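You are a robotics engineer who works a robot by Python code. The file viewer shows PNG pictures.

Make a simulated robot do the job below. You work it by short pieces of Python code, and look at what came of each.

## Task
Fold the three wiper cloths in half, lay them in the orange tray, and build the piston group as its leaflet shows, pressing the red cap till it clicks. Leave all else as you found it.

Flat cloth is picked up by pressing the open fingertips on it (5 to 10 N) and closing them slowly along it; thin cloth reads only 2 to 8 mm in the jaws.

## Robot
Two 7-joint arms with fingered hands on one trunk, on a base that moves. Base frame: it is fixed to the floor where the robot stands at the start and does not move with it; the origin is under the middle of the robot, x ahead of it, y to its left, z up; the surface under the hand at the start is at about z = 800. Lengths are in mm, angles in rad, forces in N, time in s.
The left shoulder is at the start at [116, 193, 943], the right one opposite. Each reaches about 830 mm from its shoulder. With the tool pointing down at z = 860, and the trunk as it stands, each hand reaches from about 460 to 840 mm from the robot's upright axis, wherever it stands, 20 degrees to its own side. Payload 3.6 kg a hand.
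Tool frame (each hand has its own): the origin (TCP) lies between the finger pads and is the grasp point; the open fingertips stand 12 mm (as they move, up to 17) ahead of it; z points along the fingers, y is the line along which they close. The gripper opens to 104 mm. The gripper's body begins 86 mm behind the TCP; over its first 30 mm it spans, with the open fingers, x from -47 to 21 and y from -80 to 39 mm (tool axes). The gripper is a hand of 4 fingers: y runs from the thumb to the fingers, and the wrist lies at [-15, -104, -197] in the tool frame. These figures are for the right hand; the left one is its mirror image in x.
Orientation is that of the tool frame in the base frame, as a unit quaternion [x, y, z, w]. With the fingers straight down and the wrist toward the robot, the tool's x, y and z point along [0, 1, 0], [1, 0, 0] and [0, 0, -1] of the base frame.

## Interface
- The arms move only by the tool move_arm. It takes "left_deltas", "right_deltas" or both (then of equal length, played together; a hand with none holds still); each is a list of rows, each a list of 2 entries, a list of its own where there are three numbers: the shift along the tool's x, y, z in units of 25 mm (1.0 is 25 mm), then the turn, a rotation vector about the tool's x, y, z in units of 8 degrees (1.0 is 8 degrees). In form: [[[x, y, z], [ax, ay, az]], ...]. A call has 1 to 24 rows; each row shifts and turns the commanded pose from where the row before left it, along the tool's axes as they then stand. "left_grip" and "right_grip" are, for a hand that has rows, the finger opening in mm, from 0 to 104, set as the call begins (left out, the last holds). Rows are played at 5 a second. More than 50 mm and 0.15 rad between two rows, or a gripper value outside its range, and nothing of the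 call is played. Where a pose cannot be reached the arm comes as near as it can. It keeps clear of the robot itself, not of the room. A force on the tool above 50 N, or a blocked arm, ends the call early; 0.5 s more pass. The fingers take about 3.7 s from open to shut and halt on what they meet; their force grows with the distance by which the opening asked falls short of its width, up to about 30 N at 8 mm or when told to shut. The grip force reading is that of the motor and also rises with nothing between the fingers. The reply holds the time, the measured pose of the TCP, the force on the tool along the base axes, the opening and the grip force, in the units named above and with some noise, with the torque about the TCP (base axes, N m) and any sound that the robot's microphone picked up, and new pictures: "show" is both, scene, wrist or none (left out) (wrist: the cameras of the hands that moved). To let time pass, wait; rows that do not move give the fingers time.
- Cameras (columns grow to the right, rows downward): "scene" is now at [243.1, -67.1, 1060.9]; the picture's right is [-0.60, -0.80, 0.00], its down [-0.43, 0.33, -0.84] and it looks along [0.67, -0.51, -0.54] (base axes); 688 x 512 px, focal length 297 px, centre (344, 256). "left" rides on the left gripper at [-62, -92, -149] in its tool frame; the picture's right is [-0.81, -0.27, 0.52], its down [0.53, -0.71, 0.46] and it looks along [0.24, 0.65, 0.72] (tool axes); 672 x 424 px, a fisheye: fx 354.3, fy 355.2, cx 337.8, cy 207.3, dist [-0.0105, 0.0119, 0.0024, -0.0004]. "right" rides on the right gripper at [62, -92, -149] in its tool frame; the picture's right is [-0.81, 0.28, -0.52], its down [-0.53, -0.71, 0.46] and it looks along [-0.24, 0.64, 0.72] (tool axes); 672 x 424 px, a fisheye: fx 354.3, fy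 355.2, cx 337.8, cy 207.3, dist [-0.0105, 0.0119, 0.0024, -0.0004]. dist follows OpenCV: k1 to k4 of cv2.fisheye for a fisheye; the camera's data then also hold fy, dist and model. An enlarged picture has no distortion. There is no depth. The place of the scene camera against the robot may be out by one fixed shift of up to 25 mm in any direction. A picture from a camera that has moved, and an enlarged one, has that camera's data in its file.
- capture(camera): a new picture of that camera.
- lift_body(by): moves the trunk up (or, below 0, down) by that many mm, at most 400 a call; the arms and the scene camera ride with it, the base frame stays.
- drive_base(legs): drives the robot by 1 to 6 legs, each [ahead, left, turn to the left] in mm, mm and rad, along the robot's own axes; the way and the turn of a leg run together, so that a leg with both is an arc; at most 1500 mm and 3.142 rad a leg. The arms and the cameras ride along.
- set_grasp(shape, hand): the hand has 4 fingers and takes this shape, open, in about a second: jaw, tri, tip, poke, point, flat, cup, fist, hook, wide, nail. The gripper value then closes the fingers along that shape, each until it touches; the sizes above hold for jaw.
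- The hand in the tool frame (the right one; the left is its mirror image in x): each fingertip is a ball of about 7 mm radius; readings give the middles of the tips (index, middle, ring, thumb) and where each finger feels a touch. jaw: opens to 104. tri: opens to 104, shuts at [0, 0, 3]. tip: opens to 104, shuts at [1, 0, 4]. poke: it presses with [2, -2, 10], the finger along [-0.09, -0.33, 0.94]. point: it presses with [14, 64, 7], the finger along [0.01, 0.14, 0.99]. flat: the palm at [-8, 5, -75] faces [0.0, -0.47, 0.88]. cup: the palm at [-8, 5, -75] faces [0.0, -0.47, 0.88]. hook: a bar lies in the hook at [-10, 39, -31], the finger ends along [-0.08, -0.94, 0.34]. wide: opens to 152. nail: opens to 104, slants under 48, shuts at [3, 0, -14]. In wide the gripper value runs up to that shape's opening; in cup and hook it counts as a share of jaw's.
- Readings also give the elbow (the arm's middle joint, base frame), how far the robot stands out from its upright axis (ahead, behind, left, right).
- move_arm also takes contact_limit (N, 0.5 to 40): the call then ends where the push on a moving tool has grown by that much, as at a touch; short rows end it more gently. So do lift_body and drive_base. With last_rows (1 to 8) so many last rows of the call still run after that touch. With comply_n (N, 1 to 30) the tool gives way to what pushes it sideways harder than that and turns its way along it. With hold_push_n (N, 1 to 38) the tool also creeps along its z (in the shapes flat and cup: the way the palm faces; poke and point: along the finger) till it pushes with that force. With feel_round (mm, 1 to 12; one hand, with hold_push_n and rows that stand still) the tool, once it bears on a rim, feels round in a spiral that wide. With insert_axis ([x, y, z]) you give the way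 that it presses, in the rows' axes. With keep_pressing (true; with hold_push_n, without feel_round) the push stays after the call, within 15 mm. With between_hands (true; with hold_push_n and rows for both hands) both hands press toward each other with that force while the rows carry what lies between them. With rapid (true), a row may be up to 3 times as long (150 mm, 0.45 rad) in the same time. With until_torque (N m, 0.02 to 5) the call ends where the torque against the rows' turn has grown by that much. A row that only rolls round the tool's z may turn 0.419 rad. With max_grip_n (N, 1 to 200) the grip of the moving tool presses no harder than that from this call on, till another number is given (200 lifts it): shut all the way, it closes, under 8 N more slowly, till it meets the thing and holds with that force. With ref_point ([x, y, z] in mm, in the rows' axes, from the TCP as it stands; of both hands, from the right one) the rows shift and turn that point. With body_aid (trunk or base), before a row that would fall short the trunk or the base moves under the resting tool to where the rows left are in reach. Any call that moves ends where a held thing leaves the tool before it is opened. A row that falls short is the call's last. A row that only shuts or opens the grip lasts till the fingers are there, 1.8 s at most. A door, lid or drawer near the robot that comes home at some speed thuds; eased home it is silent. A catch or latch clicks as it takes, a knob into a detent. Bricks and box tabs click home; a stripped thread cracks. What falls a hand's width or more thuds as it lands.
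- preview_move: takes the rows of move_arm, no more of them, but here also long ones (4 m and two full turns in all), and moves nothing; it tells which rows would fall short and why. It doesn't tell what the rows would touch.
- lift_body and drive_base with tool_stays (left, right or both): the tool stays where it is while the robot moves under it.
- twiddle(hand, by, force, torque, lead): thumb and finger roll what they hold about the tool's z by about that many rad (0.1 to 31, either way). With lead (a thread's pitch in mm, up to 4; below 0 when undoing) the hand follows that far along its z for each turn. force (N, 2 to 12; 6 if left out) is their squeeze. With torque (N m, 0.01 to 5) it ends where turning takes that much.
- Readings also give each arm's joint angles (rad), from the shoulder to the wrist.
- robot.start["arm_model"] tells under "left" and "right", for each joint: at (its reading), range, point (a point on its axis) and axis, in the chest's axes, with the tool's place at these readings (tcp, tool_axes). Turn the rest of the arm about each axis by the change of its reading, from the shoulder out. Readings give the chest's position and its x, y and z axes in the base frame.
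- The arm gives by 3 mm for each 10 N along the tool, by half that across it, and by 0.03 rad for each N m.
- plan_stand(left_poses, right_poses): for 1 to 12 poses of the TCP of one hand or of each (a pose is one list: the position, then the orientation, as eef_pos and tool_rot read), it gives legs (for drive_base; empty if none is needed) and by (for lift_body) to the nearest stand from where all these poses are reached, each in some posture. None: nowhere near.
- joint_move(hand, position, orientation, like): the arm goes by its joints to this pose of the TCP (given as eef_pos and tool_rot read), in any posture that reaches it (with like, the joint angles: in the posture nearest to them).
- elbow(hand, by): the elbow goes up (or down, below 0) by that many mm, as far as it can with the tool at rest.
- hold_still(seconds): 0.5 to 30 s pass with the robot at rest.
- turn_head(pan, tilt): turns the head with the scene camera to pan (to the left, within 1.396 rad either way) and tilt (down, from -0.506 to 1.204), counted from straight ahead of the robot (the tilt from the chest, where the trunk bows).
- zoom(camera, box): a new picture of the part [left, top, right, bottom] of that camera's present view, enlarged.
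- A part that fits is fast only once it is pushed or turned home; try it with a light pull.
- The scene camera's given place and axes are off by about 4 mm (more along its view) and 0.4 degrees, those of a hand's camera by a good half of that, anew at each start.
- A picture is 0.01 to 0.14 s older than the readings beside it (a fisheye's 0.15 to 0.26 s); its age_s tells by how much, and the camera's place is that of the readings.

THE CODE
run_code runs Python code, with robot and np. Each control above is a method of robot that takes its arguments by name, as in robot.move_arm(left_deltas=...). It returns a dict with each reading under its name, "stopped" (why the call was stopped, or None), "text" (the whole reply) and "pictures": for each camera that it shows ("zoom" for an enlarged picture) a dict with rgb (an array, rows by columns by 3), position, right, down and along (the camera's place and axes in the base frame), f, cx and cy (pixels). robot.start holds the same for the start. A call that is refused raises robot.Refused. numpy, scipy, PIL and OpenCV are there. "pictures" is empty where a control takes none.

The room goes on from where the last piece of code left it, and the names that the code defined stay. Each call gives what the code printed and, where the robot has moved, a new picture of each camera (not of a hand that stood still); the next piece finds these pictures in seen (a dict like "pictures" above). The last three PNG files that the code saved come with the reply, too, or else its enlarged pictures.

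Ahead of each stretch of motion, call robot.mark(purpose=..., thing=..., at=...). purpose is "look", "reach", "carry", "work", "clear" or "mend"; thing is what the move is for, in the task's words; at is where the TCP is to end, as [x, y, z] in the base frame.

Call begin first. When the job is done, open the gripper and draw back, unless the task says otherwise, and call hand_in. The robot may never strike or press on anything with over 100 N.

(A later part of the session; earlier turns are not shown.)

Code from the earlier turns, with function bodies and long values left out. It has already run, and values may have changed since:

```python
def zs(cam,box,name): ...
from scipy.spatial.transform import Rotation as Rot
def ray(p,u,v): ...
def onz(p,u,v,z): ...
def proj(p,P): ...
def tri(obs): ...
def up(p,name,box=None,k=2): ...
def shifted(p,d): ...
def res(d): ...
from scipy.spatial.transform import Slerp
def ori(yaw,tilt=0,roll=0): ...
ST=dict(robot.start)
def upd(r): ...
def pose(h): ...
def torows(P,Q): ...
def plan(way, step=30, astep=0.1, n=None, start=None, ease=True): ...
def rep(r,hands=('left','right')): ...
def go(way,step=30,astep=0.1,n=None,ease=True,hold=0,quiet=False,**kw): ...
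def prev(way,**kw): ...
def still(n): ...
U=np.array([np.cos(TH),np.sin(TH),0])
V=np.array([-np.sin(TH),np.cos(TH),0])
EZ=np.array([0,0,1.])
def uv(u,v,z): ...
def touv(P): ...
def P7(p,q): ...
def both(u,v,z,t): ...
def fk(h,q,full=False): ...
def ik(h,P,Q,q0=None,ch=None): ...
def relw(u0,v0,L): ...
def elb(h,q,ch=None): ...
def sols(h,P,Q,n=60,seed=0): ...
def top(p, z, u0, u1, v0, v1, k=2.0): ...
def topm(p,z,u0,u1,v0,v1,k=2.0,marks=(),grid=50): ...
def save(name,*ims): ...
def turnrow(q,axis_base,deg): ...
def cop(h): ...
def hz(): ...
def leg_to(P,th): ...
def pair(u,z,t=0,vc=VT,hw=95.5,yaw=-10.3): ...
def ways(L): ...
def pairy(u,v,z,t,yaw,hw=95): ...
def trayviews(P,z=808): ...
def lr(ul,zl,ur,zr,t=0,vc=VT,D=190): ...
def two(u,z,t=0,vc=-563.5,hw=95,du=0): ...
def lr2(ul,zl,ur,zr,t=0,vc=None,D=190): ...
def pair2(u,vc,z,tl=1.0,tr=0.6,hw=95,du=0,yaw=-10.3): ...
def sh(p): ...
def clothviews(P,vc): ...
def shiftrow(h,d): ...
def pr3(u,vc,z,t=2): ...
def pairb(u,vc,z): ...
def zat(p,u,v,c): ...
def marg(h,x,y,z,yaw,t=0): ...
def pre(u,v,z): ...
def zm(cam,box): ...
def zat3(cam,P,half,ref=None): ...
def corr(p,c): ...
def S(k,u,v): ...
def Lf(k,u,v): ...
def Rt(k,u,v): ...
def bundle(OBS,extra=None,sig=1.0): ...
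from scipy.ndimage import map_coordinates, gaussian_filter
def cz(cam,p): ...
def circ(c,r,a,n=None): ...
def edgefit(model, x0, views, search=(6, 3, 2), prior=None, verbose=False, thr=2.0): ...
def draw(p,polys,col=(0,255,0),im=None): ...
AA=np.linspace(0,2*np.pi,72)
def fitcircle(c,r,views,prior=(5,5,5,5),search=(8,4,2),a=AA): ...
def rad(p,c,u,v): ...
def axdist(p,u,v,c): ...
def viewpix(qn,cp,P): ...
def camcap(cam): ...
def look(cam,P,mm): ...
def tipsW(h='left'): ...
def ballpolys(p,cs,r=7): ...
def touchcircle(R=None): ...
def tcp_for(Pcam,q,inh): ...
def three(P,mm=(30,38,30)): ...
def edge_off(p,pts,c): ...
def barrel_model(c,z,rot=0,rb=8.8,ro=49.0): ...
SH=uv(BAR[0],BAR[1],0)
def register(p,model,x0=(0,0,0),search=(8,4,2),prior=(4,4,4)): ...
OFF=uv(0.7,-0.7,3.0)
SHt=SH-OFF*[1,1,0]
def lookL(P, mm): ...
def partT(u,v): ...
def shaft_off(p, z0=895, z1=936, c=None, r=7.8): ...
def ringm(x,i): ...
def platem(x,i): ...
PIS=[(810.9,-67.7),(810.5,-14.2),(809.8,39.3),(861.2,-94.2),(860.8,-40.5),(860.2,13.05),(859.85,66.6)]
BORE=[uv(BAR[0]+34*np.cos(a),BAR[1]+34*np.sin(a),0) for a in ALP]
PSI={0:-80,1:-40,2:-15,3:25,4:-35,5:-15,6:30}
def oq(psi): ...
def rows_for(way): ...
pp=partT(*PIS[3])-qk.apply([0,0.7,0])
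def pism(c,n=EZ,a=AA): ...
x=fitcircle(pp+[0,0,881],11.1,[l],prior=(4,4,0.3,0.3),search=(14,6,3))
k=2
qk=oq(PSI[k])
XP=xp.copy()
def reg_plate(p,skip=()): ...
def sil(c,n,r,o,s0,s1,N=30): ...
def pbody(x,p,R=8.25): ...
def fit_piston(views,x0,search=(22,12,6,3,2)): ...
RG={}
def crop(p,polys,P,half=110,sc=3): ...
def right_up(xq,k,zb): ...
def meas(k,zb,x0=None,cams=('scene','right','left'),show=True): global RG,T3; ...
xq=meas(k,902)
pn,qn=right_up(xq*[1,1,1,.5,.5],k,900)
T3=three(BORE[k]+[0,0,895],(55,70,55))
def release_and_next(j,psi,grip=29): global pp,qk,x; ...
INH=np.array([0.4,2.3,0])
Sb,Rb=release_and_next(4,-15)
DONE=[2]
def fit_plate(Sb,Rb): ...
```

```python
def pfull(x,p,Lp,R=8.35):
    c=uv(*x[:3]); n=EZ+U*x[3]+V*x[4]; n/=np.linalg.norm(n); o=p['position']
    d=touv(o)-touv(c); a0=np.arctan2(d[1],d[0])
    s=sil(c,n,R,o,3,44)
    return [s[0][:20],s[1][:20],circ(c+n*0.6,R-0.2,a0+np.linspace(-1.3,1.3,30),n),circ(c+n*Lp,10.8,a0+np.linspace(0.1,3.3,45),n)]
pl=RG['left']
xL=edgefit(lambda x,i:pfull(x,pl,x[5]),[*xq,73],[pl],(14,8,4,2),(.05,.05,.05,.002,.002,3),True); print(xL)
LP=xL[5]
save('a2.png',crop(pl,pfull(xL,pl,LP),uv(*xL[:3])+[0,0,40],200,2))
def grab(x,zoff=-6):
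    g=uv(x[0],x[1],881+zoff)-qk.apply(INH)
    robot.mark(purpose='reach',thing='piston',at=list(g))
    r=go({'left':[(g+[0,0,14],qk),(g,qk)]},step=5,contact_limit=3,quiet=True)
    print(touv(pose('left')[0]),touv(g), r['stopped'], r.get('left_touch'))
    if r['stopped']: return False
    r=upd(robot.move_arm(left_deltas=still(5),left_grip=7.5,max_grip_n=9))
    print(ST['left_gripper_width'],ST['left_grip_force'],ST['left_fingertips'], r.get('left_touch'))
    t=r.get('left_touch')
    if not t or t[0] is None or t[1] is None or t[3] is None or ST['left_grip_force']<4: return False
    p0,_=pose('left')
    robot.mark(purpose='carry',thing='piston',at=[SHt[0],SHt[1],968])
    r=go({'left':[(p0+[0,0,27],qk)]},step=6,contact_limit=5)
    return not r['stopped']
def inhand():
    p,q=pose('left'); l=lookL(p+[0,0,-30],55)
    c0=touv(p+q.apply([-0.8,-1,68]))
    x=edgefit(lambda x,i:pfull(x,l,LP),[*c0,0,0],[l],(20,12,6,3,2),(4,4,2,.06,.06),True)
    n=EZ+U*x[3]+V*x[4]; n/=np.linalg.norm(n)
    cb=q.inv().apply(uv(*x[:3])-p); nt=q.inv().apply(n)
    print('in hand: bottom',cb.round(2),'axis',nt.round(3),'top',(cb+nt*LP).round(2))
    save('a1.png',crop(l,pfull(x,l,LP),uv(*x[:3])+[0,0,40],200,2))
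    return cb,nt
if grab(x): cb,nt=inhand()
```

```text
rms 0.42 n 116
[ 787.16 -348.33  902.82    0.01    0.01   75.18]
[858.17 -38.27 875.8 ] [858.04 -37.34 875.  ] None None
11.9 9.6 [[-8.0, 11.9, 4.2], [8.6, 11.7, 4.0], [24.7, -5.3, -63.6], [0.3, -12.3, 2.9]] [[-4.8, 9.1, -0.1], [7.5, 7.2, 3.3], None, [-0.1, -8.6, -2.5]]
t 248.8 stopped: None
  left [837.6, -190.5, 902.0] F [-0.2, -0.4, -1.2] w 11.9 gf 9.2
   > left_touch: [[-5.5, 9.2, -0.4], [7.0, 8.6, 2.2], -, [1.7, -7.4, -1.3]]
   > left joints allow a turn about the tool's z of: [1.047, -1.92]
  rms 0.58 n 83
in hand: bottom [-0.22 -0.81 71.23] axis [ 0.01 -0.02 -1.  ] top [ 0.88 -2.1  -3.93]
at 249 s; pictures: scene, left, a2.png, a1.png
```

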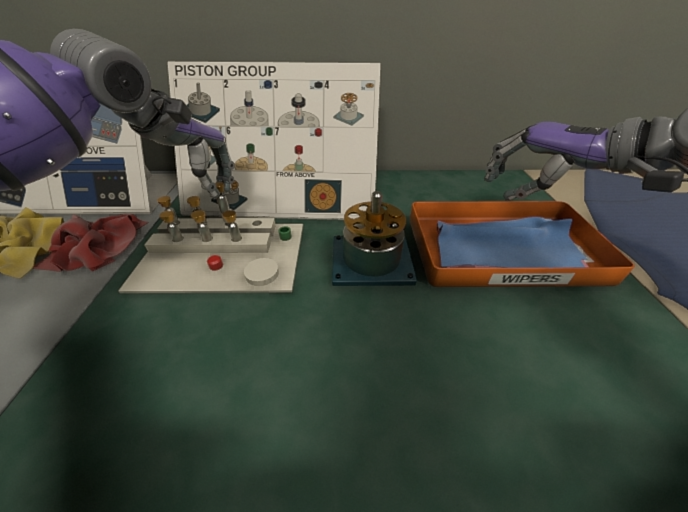

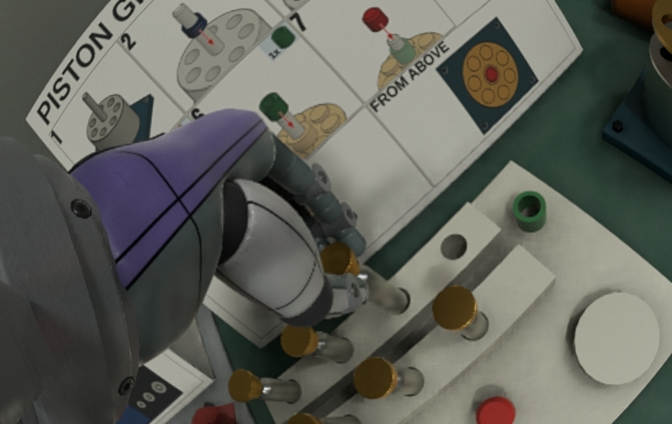

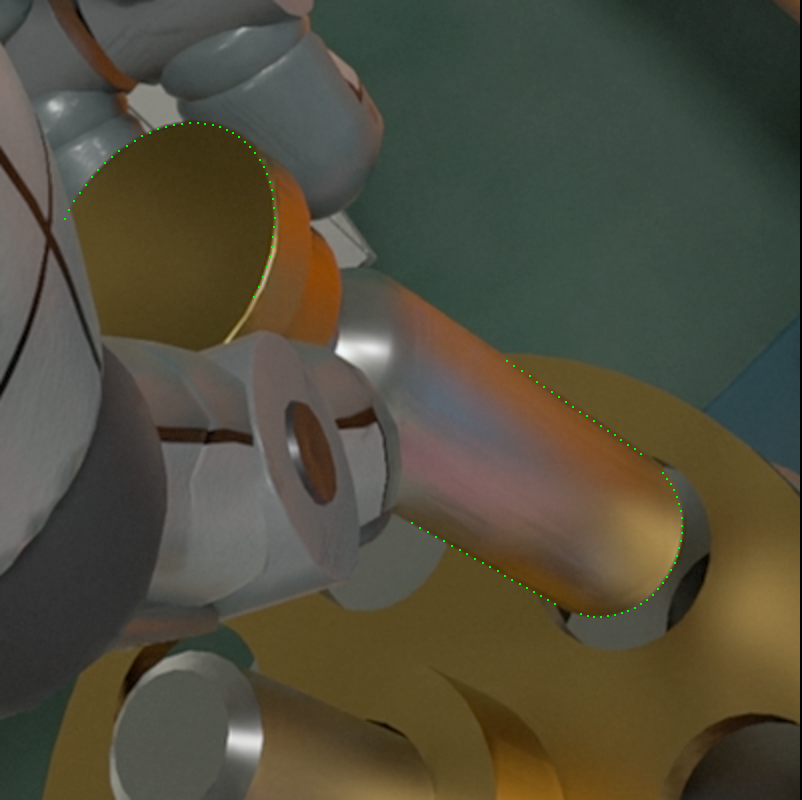

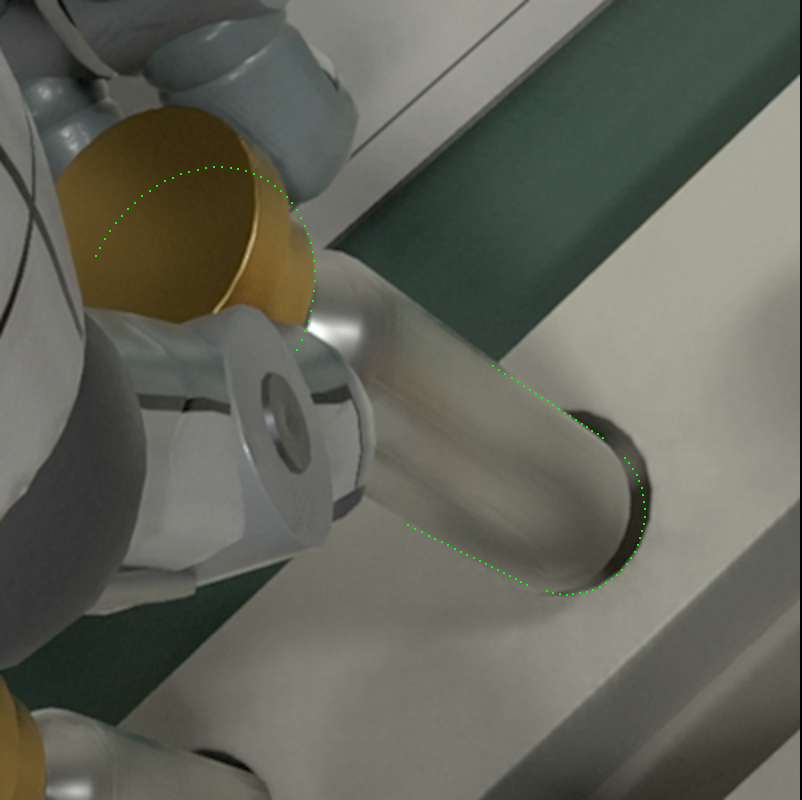

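```python
def inhand(top0=(1.2,2.0,-7.2),bot0=(-2.3,-2.4,68)):
    p,q=pose('left'); l=lookL(p+[0,0,-30],55)
    T=p+q.apply(top0); n0=q.apply(np.array(top0)-bot0); n0/=np.linalg.norm(n0)
    def tox(y):
        n=EZ+U*y[3]+V*y[4]; n/=np.linalg.norm(n); return [*touv(uv(*y[:3])-n*LP),y[3],y[4]]
    y0=np.array([*touv(T),n0@U/n0[2],n0@V/n0[2]])
    y=edgefit(lambda y,i:pfull(tox(y),l,LP)[3:],y0,[l],(12,6,3),(2,2,1,.001,.001))
    y=edgefit(lambda y,i:pfull(tox(y),l,LP)[:2]+pfull(tox(y),l,LP)[3:],y,[l],(12,6,3),(1,1,.6,.04,.04))
    y=edgefit(lambda y,i:pfull(tox(y),l,LP),y,[l],(5,3,2),(1,1,.6,.04,.04),True)
    x=tox(y); n=EZ+U*x[3]+V*x[4]; n/=np.linalg.norm(n)
    cb=q.inv().apply(uv(*x[:3])-p); nt=q.inv().apply(n)
    print('in hand: bottom',cb.round(2),'axis',(nt*100).round(1),'top',(cb+nt*LP).round(2))
    save('a1.png',crop(l,pfull(x,l,LP),uv(*x[:3])+[0,0,40],200,2))
    return cb,nt
cb,nt=inhand()
```

```text
rms 0.25 n 98
in hand: bottom [-1.13 -3.22 65.64] axis [  3.2   7.2 -99.7] top [ 1.26  2.18 -9.31]
at 249 s; pictures: a1.png
```

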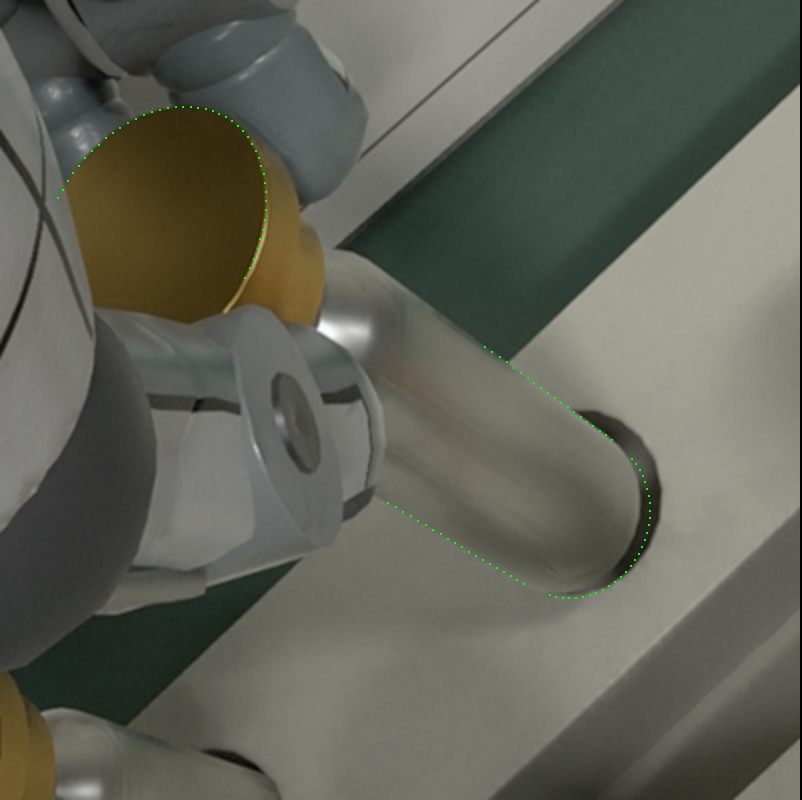

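```python
def carry(k,cb,nt,via,zb=903):
    q0_=oq(PSI[k]); n=q0_.apply(nt); n=n/np.linalg.norm(n)
    ax=np.cross(n,EZ); R=Rot.from_rotvec(ax/np.linalg.norm(ax)*np.arcsin(np.linalg.norm(ax))); qn=R*q0_
    tg=BORE[k]+[0,0,zb]-OFF-qn.apply(cb)
    robot.mark(purpose='carry',thing='piston',at=[tg[0],tg[1],915])
    S=Slerp([0,1],Rot.concatenate([pose('left')[1],qn]))
    way=[(uv(*v[:3]),S(v[3])) for v in via]+[(tg+[0,0,16],qn),(tg,qn)]
    r=go({'left':way},step=28,hold=2); print(touv(tg),touv(pose('left')[0]))
    return r
k=5
r=carry(k,np.array([-1.6,-3.5,66.5]),np.array([.04,.075,-1]),[(858,-60,950,0.1),(835,-150,995,.6),(795,-255,1003,1)])
xq=meas(k,903,cams=('scene','left'))
save('a2.png',T3['right']['rgb'])
```

```text
t 252.0 stopped: None
  left [720.2, -417.2, 965.3] F [-0.4, 0.1, -1.3] w 11.9 gf 8.7
   > left_mean force: [-0.31, -0.09, -1.37]
   > left_touch: [[-5.9, 8.7, -0.3], [6.3, 8.9, 1.4], -, [2.4, -7.6, -0.2]]
   > right_mean force: [-0.61, 0.19, 0.16]
   > left joints allow a turn about the tool's z of: [1.745, -1.745]
[ 784.   -281.18  966.59] [ 783.19 -281.7   965.3 ]
  rms 0.47 n 153
bottom off [-0.26 -0.32] z 900.6 tilt [-0.01 -0.  ]
at 252 s; pictures: scene, left, a1.png, a2.png
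```

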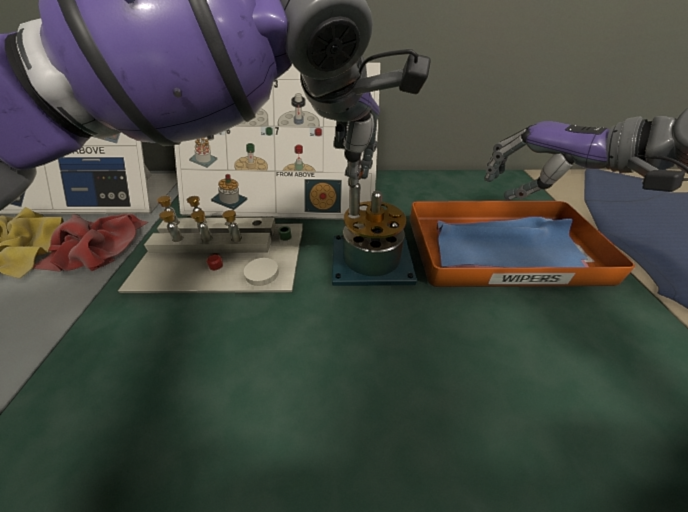

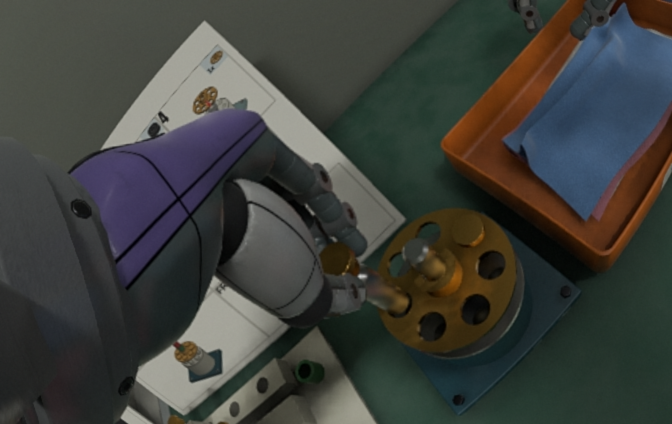

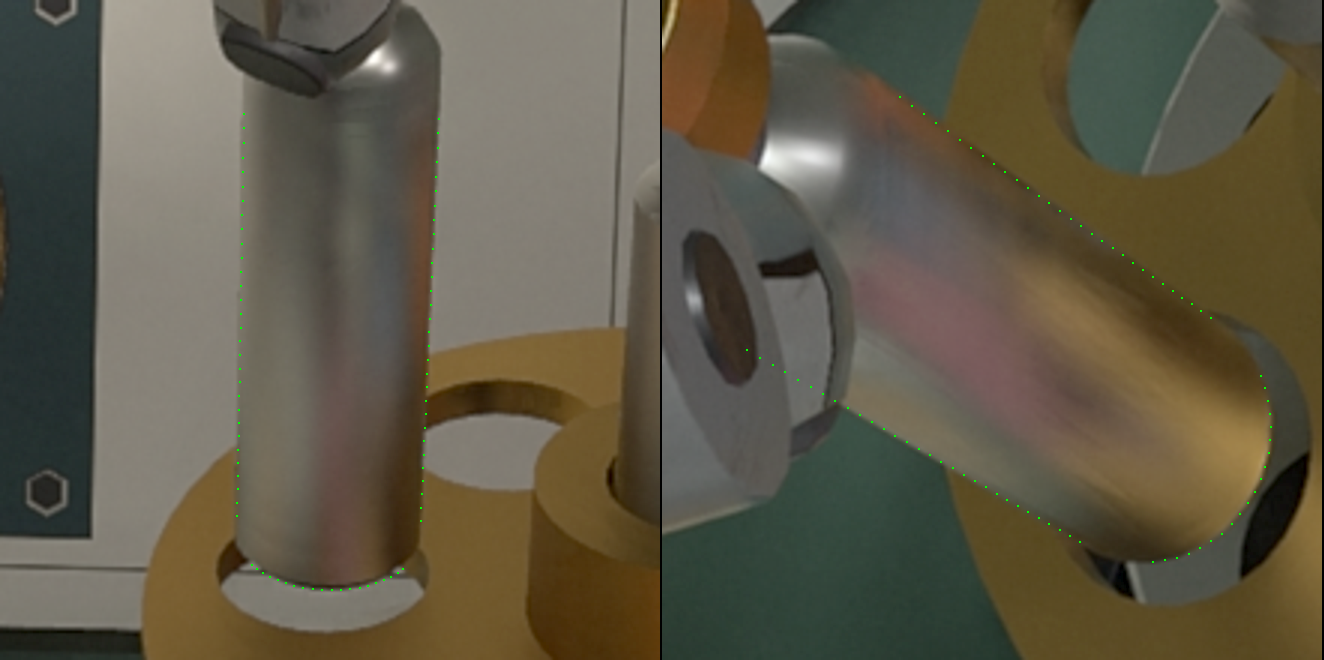

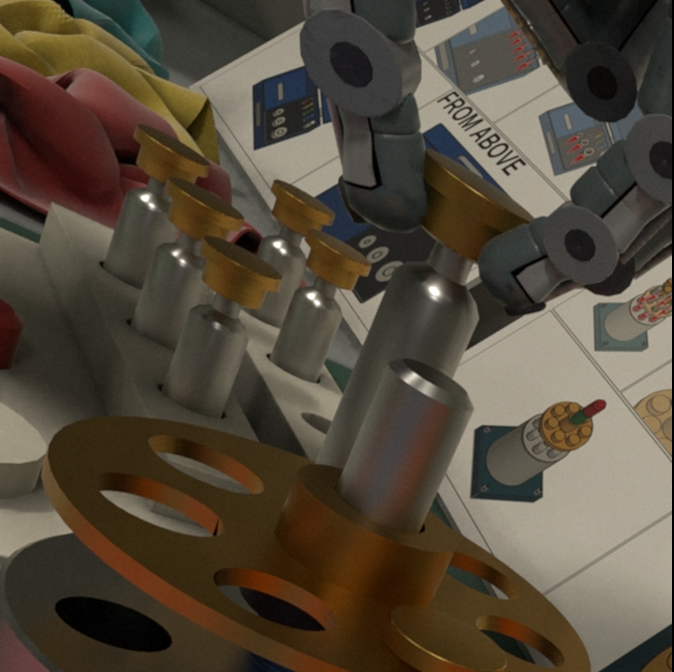

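```python
RG['right'],d=reg_plate(T3['right'],skip=DONE); print(d)
vs=[RG['scene'],RG['right'],RG['left']]
def mm_(x,i):
    m=pbody(x,vs[i],8.35)
    return m if i!=1 else [m[0][8:],m[1][8:]]
x2=edgefit(mm_,xq,vs,(5,3,2),(3,3,3,.06,.06),True); b=touv(BORE[k]); print(np.round(x2[:2]-b[:2],2),x2[2],x2[3:]*100)
save('a2.png',crop(vs[1],pbody(x2,vs[1],8.35),uv(*x2[:3])+[0,0,25],150,3))
def insert(k,xq,zend=915):
    pn,qn=right_up(xq*[1,1,1,.6,.6]+[0,0,0,1e-5,0],k,xq[2]-2)
    robot.mark(purpose='carry',thing='piston',at=[pn[0],pn[1],zend])
    r=go({'left':[(pn,qn),(np.r_[pn[:2],zend],qn)]},step=5,contact_limit=3)
    print(touv(pn),touv(pose('left')[0]))
    S=look('scene',BORE[k]+[0,0,890],70); R_=look('right',BORE[k]+[0,0,890],55)
    save('a3.png',S['rgb'],R_['rgb'])
    return r
if np.linalg.norm(x2[:2]-xq[:2])<1.0: r=insert(k,x2)
```

```text
[ 0.53  1.1  -0.48]
  rms 0.43 n 184
[-0.34 -0.28] 900.5545093634204 [-0.32 -0.46]
t 254.9 stopped: None
  left [721.0, -416.9, 915.0] F [-0.3, 0.3, -1.4] w 12.5 gf 9.0
   > left_touch: [[-6.2, 8.9, -0.4], [7.4, 9.0, 2.4], -, [0.8, -7.6, -0.1]]
   > left joints allow a turn about the tool's z of: [1.92, -1.745]
[ 783.65 -281.24  963.31] [ 783.92 -281.27  915.  ]
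at 255 s; pictures: scene, left, a2.png, a3.png
```

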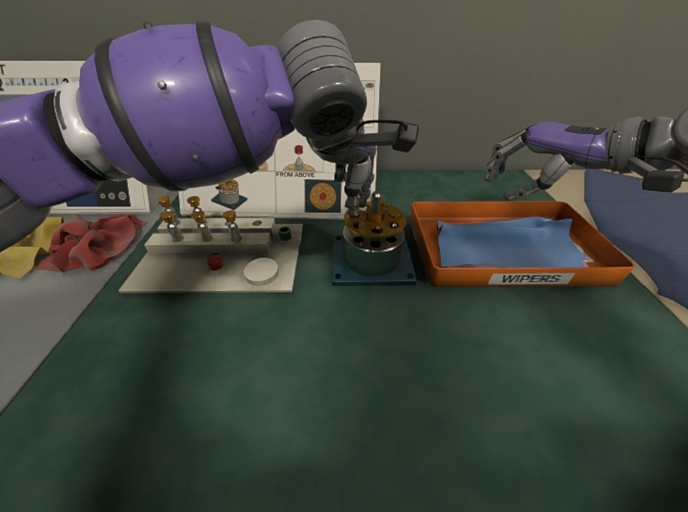

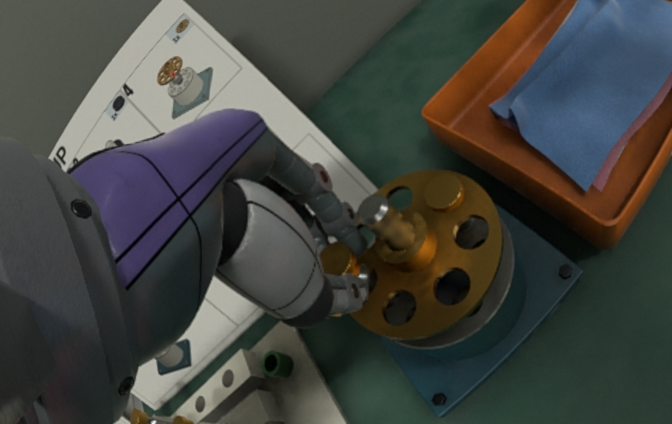

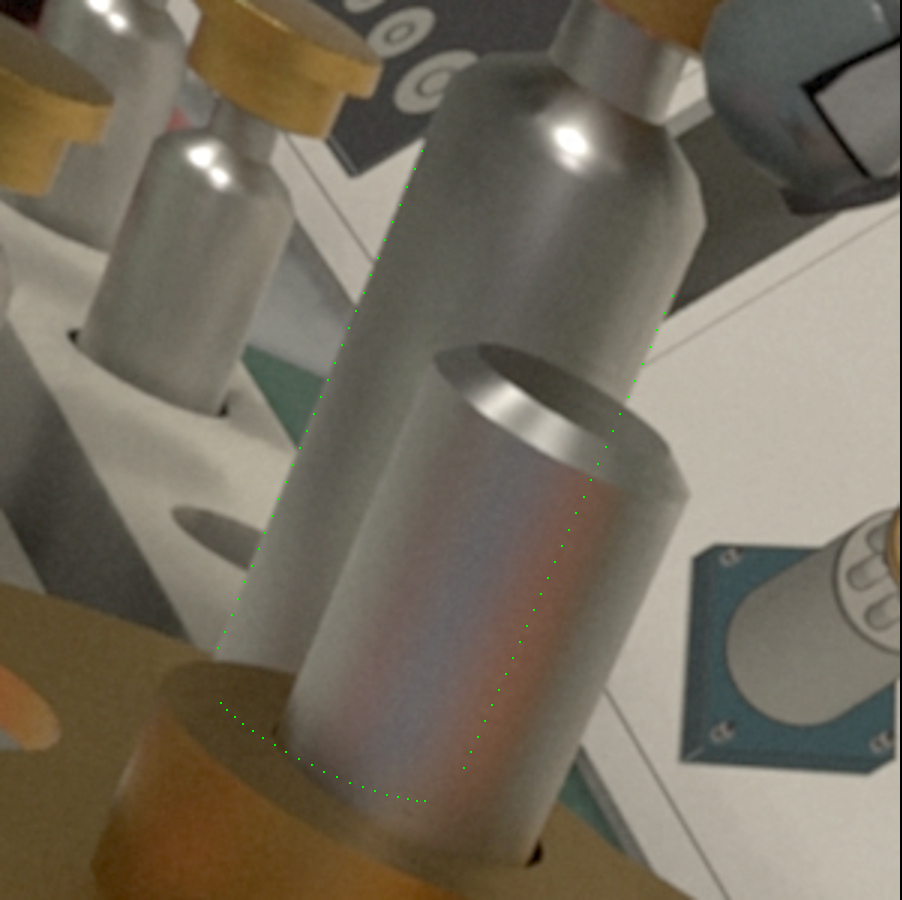

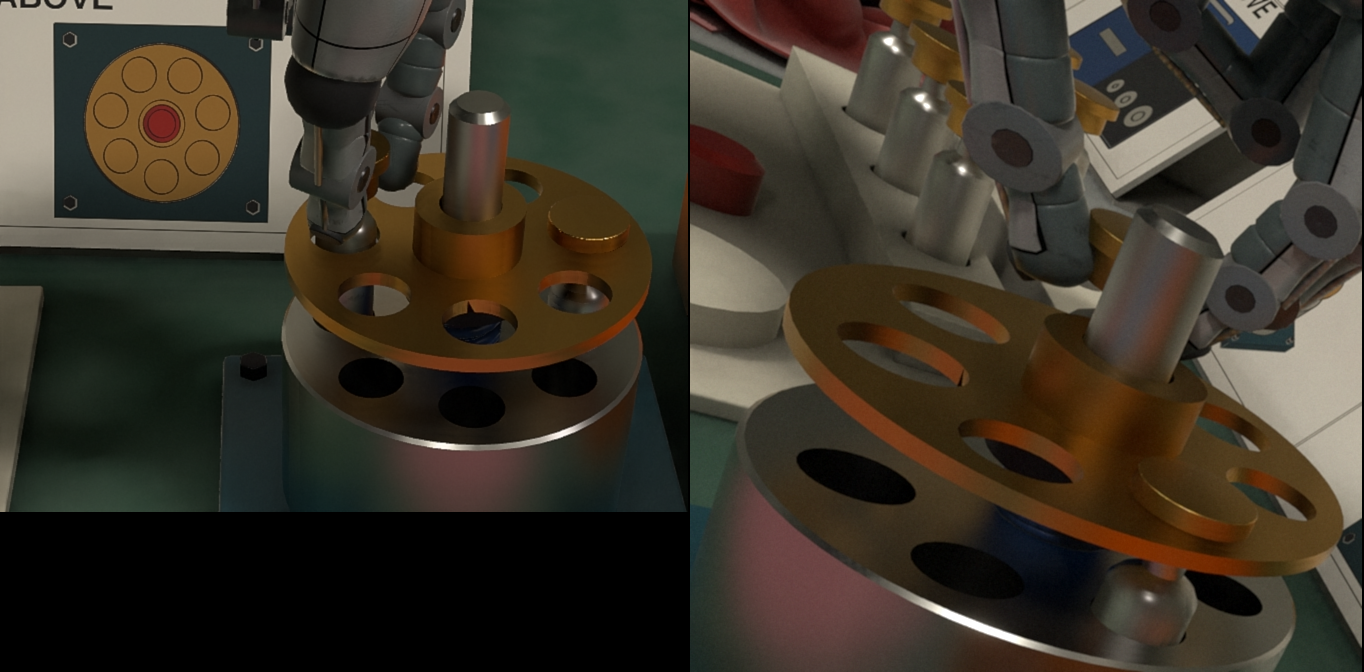

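```python
Sb,Rb=release_and_next(5,-22)
DONE=[2,5]
xp=fit_plate(Sb,Rb); XP=xp.copy()
save('a2.png',Sb['rgb'],Rb['rgb'])
ok=np.linalg.norm(x[:2]-touv(partT(*PIS[5]))[:2])<3 and grab(x)
if ok: cb,nt=inhand(top0=(1.2,2.1,-8.5),bot0=(-1.6,-3.5,66.3))
```

```text
t 256.5 stopped: None
  left [721.1, -416.9, 915.1] F [-0.4, 0.0, -0.2] w 30.7 gf 0.1
   > left_mean force: [-0.45, 0.13, -0.8]
   > right_mean force: [-0.58, 0.13, 0.09]
   > left joints allow a turn about the tool's z of: [1.92, -1.745]
t 259.7 stopped: None
  left [845.2, -136.9, 898.3] F [-0.4, 0.1, -0.3] w 30.7 gf 0.1
   > left joints allow a turn about the tool's z of: [0.698, -2.094]
[859.68  16.97 881.    10.76] [858.8   15.85   0.  ]
  rms 0.47 n 663
plate [ 779.48 -314.36  897.59    1.37   -0.     -0.  ]
[857.27  17.06 875.  ] [857.4   17.46 875.  ] None None
14.5 9.1 [[-8.5, 13.9, 3.7], [9.0, 13.2, 3.3], [25.4, -5.8, -64.5], [-0.8, -12.0, 1.6]] [[-6.2, 11.4, -0.2], [6.3, 7.9, 1.9], None, [-0.8, -7.8, -2.2]]
t 265.3 stopped: None
  left [847.0, -136.1, 902.0] F [-0.5, 0.1, -1.3] w 14.5 gf 9.6
   > left_touch: [[-6.1, 11.0, 0.2], [5.3, 9.7, 1.1], -, [-1.5, -8.4, -1.1]]
   > left joints allow a turn about the tool's z of: [0.698, -2.094]
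  rms 0.29 n 98
in hand: bottom [-2.79 -3.39 64.75] axis [  2.3   7.5 -99.7] top [ -1.05   2.24 -10.2 ]
at 265 s; pictures: scene, left, a2.png, a1.png
```

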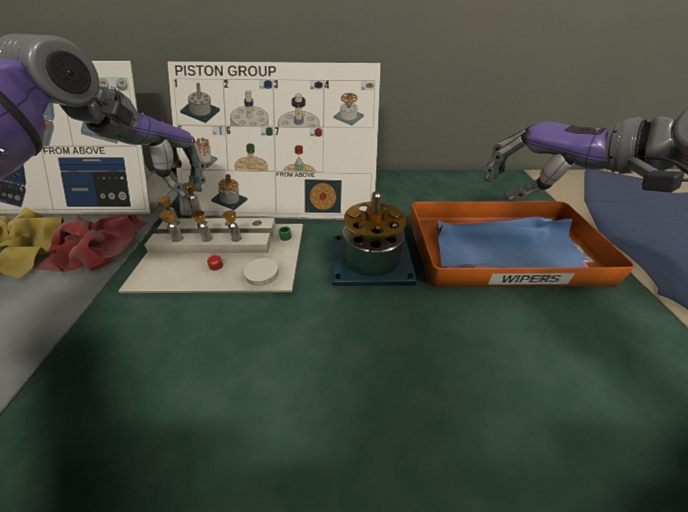

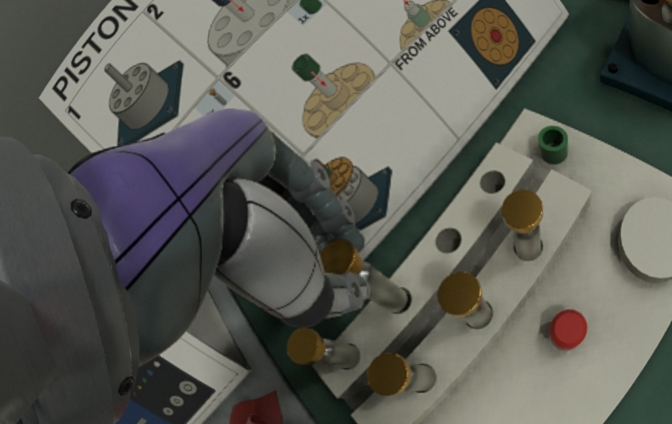

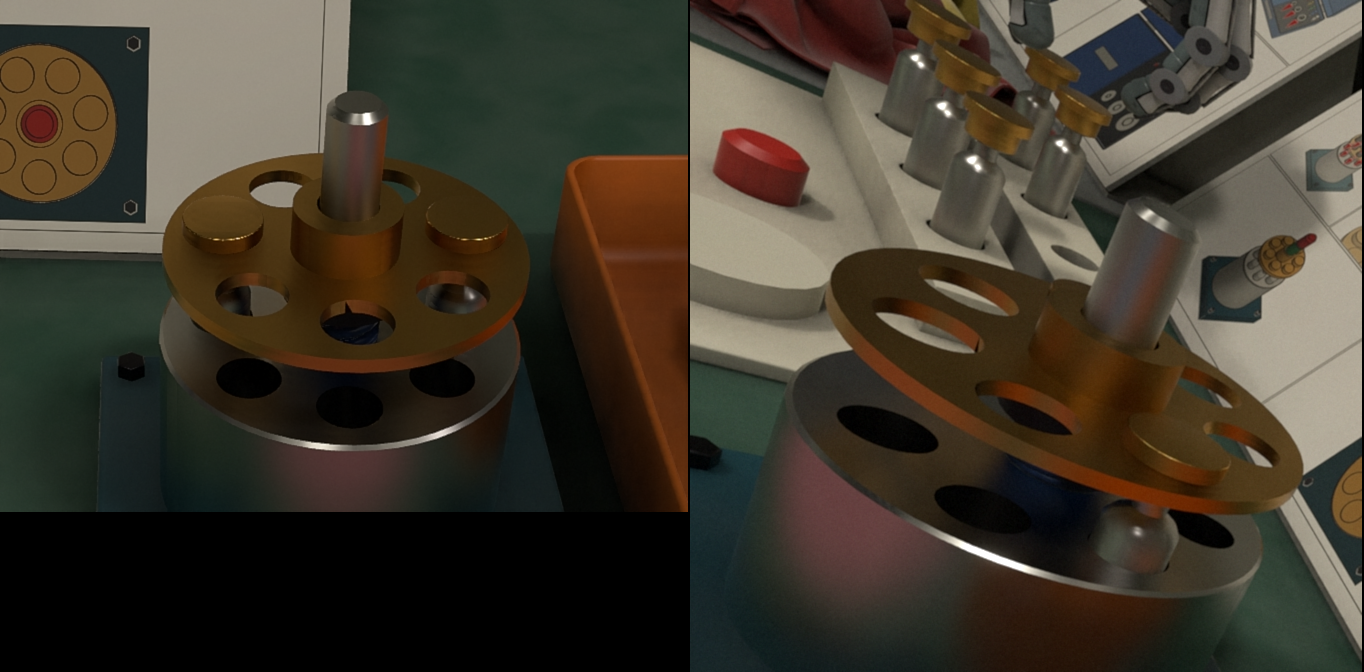

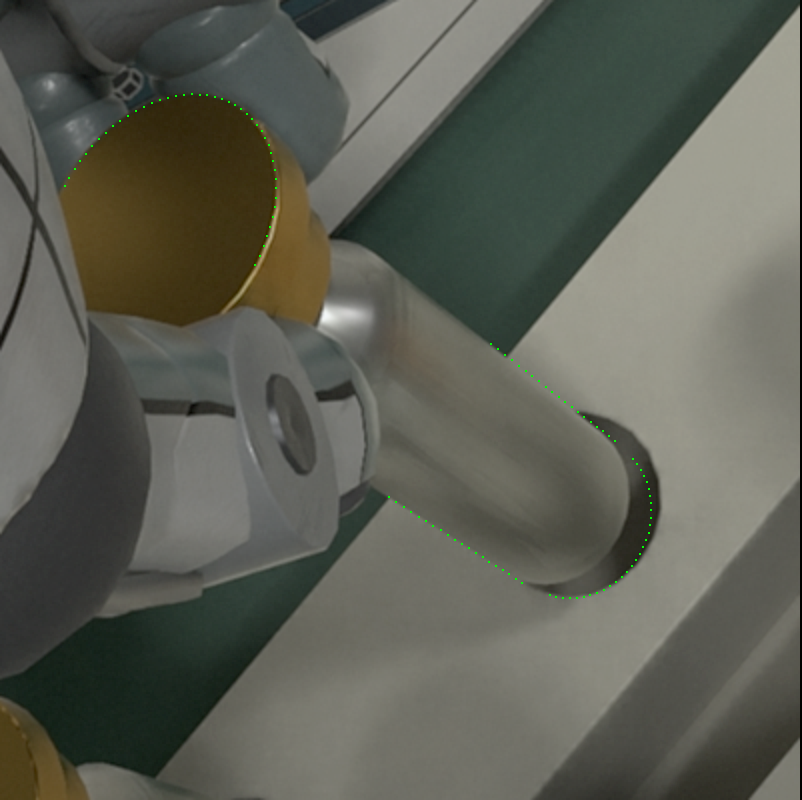

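```python
def inhand():
    p,q=pose('left'); l=lookL(p+[0,0,-30],55)
    top0=np.array((0.5,2.1,-9)); bot0=np.array((-1.6,-3.0,66))
    T=p+q.apply(top0); n0=q.apply(top0-bot0); n0/=np.linalg.norm(n0)
    def tox(y):
        n=EZ+U*y[3]+V*y[4]; n/=np.linalg.norm(n); return [*touv(uv(*y[:3])-n*LP),y[3],y[4]]
    y0=np.array([*touv(T),n0@U/n0[2],n0@V/n0[2]])
    y=edgefit(lambda y,i:pfull(tox(y),l,LP)[3:],y0,[l],(12,6,3),(2,2,1,.001,.001))
    y=edgefit(lambda y,i:pfull(tox(y),l,LP)[:2]+pfull(tox(y),l,LP)[3:],y,[l],(12,6,3),(1,1,.6,.04,.04))
    # scan the lean along the view for the light-to-dark step at the piston's end
    d=touv(p)-touv(l['position']); d=d[:2]/np.linalg.norm(d[:2]); G=gaussian_filter(l['rgb'].astype(float).mean(2),1); best=[]
    for t in np.arange(-.09,.06,.003):
        yy=y.copy(); yy[3:]+=d*t; A=proj(l,pfull(tox(yy),l,LP)[2][5:-5]); c=proj(l,uv(*tox(yy)[:3])); e=(A-c)/np.linalg.norm(A-c,axis=1)[:,None]
        gi=map_coordinates(G,(A-e*2.5).T[::-1],order=1); go_=map_coordinates(G,(A+e*2.5).T[::-1],order=1); best.append(((gi-go_).mean(),t))
    t=max(best)[1]; y[3:]+=d*t
    y=edgefit(lambda y,i:pfull(tox(y),l,LP),y,[l],(3,2),(1,1,.6,.04,.04),True)
    x=tox(y); n=EZ+U*x[3]+V*x[4]; n/=np.linalg.norm(n)
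    cb=q.inv().apply(uv(*x[:3])-p); nt=q.inv().apply(n)
    print('in hand: bottom',cb.round(2),'axis',(nt*100).round(1),'top',(cb+nt*LP).round(2))
    save('a1.png',crop(l,pfull(x,l,LP),uv(*x[:3])+[0,0,40],200,2))
    return cb,nt
cb,nt=inhand()
```

```text
rms 0.33 n 119
in hand: bottom [-0.59 -0.22 67.09] axis [  0.5   5.3 -99.9] top [-0.24  3.79 -7.99]
at 265 s; pictures: a1.png
```

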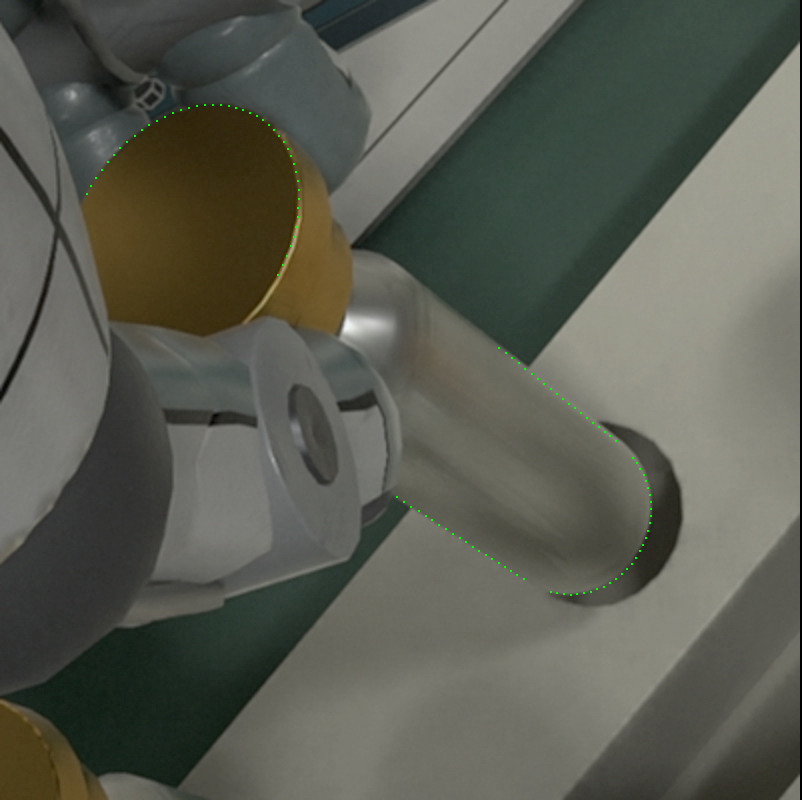

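```python
k=1
b=touv(BORE[k])
r=carry(k,np.array([-1.0,-1.0,66.3]),np.array([.005,.053,-1]),[(858,-10,950,0.05),(835,-140,1005,.5),(785,-290,1022,.95),(b[0]+1,b[1]+4,1010,1)],zb=905)
xq=meas(k,904)
```

```text
t 269.5 stopped: None
  left [681.6, -468.8, 966.8] F [-0.7, -0.2, -1.0] w 14.2 gf 9.0
   > left_mean force: [-0.51, -0.28, -1.27]
   > left_touch: [[-5.9, 10.6, -0.3], [5.9, 9.9, 1.1], -, [-0.3, -8.1, -2.7]]
   > right_mean force: [-0.76, 0.3, 0.04]
   > left joints allow a turn about the tool's z of: [1.396, -1.92]
[ 756.16 -338.49  968.26] [ 754.44 -339.37  966.8 ]
  rms 0.66 n 188
bottom off [-1.69 -0.94] z 902.3 tilt [ 0.01 -0.  ]
at 270 s; pictures: scene, left, a1.png
```

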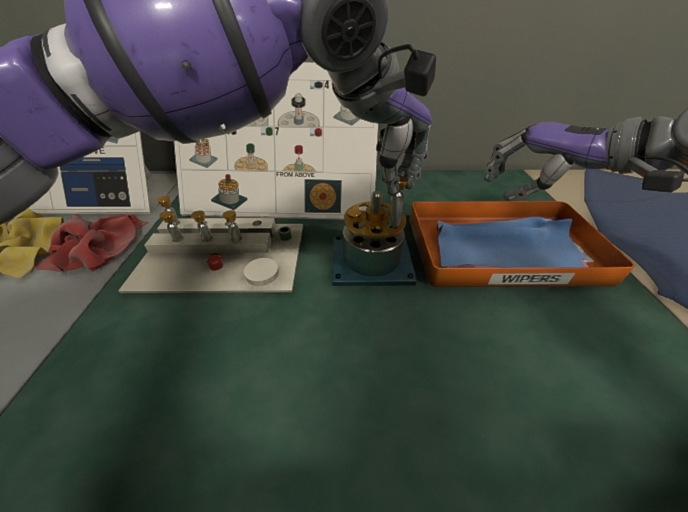

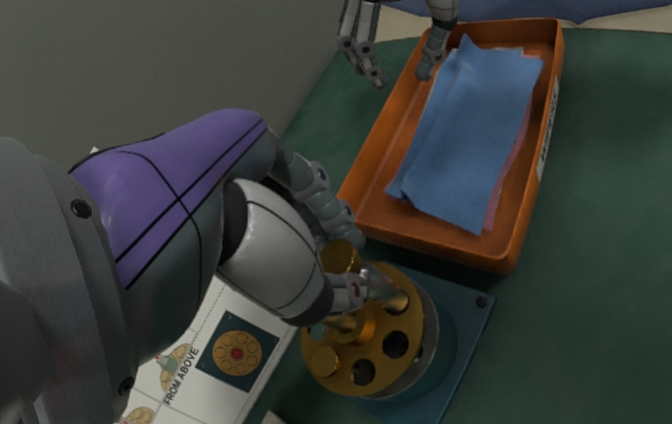

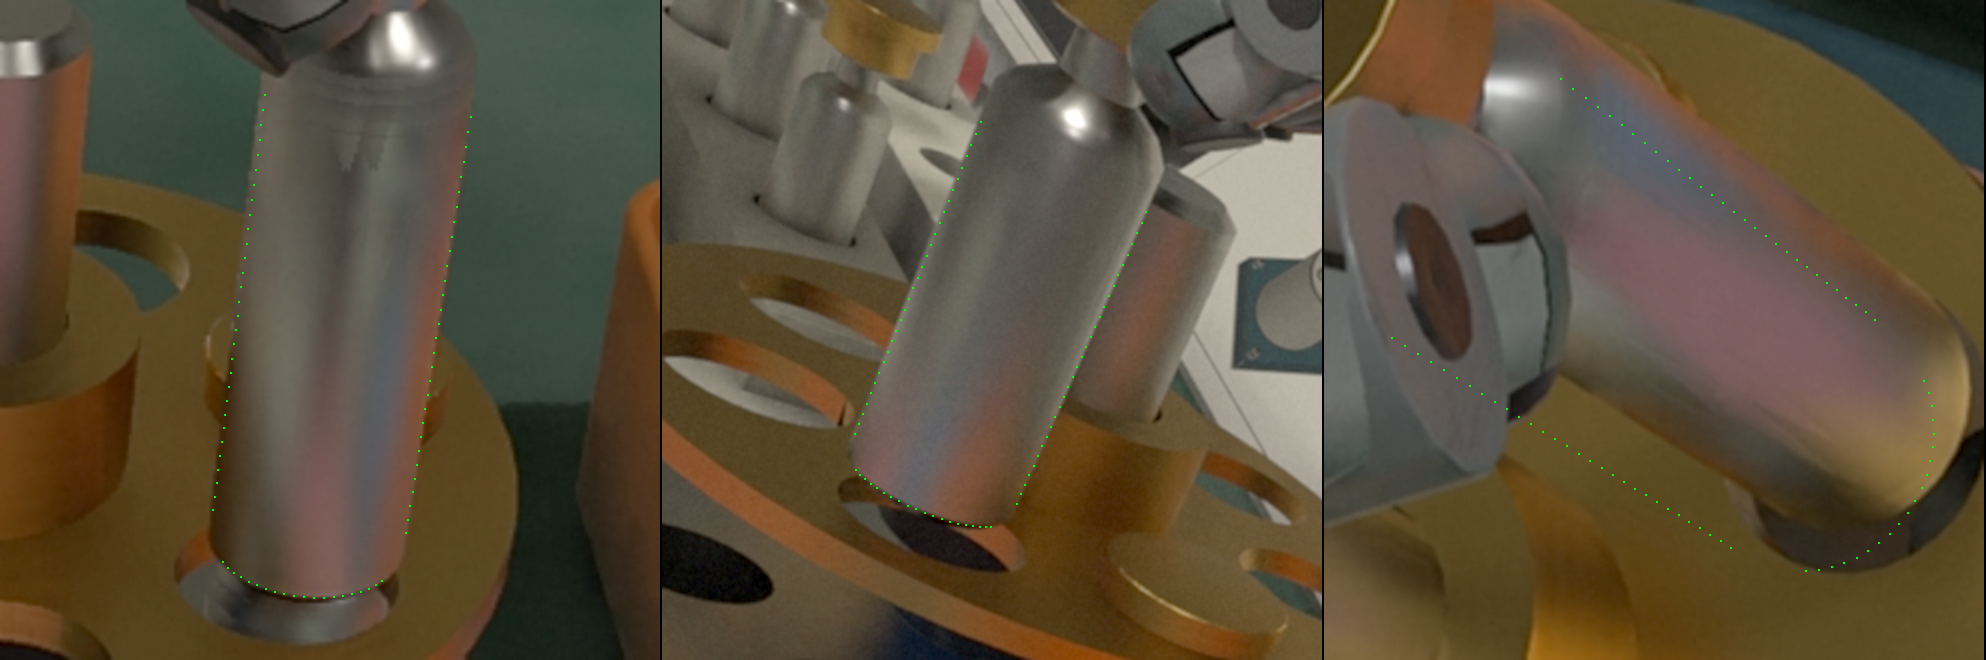

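```python
def refit(xq,cams=('scene','right')):
    vs=[RG[c] for c in cams]; b=touv(BORE[k])
    x=edgefit(lambda x,i:pbody(x,vs[i],8.35),xq,vs,(5,3,2),(3,3,3,.06,.06),True)
    print('bottom off',np.round(x[:2]-b[:2],2),'z',x[2].round(1),'tilt',np.round(x[3:5]*100,1)); return x
x2=refit(xq)
r=insert(k,x2)
```

```text
rms 0.71 n 161
bottom off [-1.7  -0.96] z 902.3 tilt [ 0.6 -0.3]
t 272.5 stopped: None
  left [684.4, -467.6, 915.5] F [-0.4, -0.3, -1.1] w 12.5 gf 9.2
   > left_touch: [[-6.9, 11.7, 0.2], [6.0, 8.6, 1.9], -, [-0.8, -6.9, -1.1]]
   > left joints allow a turn about the tool's z of: [1.396, -1.92]
[ 755.88 -338.3   964.79] [ 756.98 -337.69  915.5 ]
at 273 s; pictures: scene, left, a3.png
```

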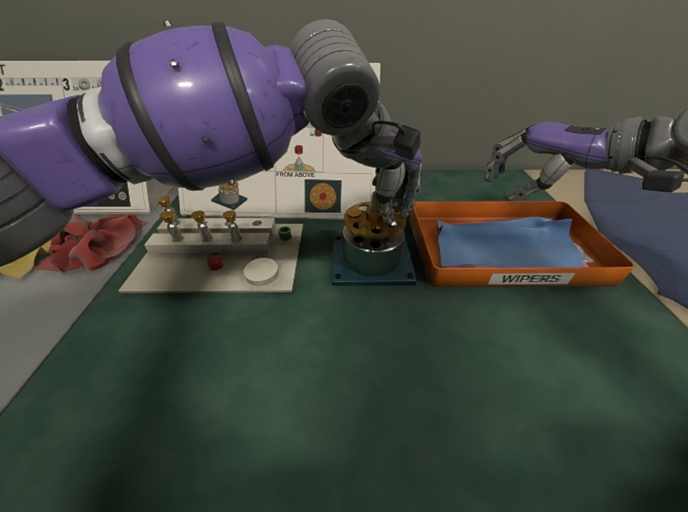

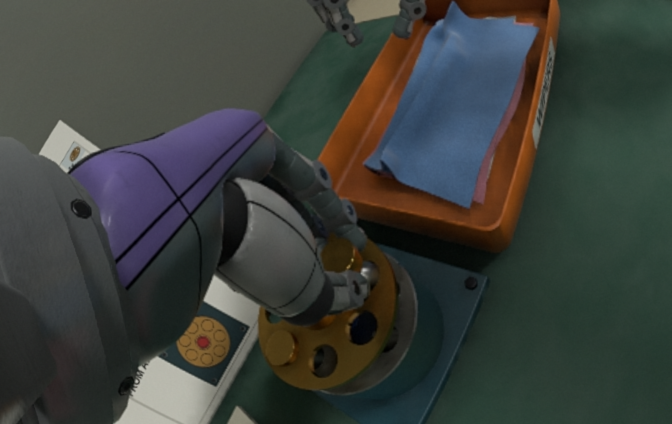

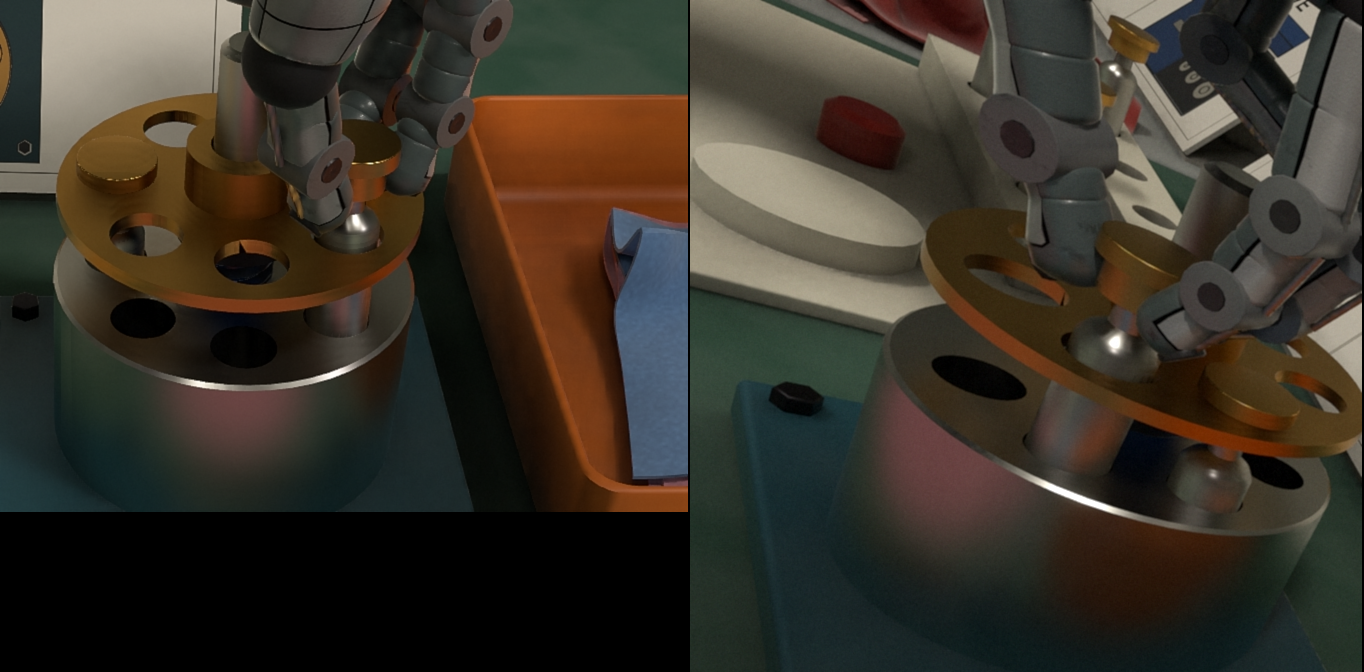

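```python
Sb,Rb=release_and_next(6,-20)
DONE=[2,5,1]
xp=fit_plate(Sb,Rb); XP=xp.copy()
save('a2.png',Sb['rgb'],Rb['rgb'])
ok=np.linalg.norm(x[:2]-touv(partT(*PIS[6]))[:2])<3 and grab(x)
if ok: cb,nt=inhand()
```

```text
t 274.1 stopped: None
  left [684.4, -467.6, 915.6] F [-0.3, 0.1, -0.1] w 30.4 gf 0.1
   > left_mean force: [-0.33, -0.09, -0.57]
   > right_mean force: [-0.76, 0.33, 0.01]
   > left joints allow a turn about the tool's z of: [1.396, -1.92]
t 278.1 stopped: None
  left [856.4, -85.0, 898.9] F [-0.4, 0.0, 0.1] w 30.4 gf 0.0
   > left joints allow a turn about the tool's z of: [0.524, -1.92]
[858.2   70.53 880.99  10.72] [858.45  69.4    0.  ]
  rms 0.47 n 592
plate [ 779.44 -314.41  897.59    1.24   -0.     -0.  ]
[856.33  70.86 874.3 ] [855.9   70.94 875.  ] None None
13.6 7.7 [[-8.4, 11.1, 3.6], [9.3, 11.9, 3.0], [24.7, -5.9, -64.4], [0.1, -14.3, 2.0]] [[-5.4, 7.6, 0.9], [6.1, 7.6, 1.9], None, [0.2, -10.3, -2.2]]
t 283.9 stopped: None
  left [855.1, -84.2, 901.5] F [-0.2, -0.2, -1.1] w 12.2 gf 9.1
   > left_touch: [[-4.6, 7.9, 0.7], [6.6, 7.9, 2.4], -, [0.8, -8.6, -1.2]]
   > left joints allow a turn about the tool's z of: [0.524, -1.92]
  rms 0.41 n 105
in hand: bottom [-1.02 -1.3  66.92] axis [  3.9   4.9 -99.8] top [ 1.92  2.35 -8.11]
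at 284 s; pictures: scene, left, a2.png, a1.png
```

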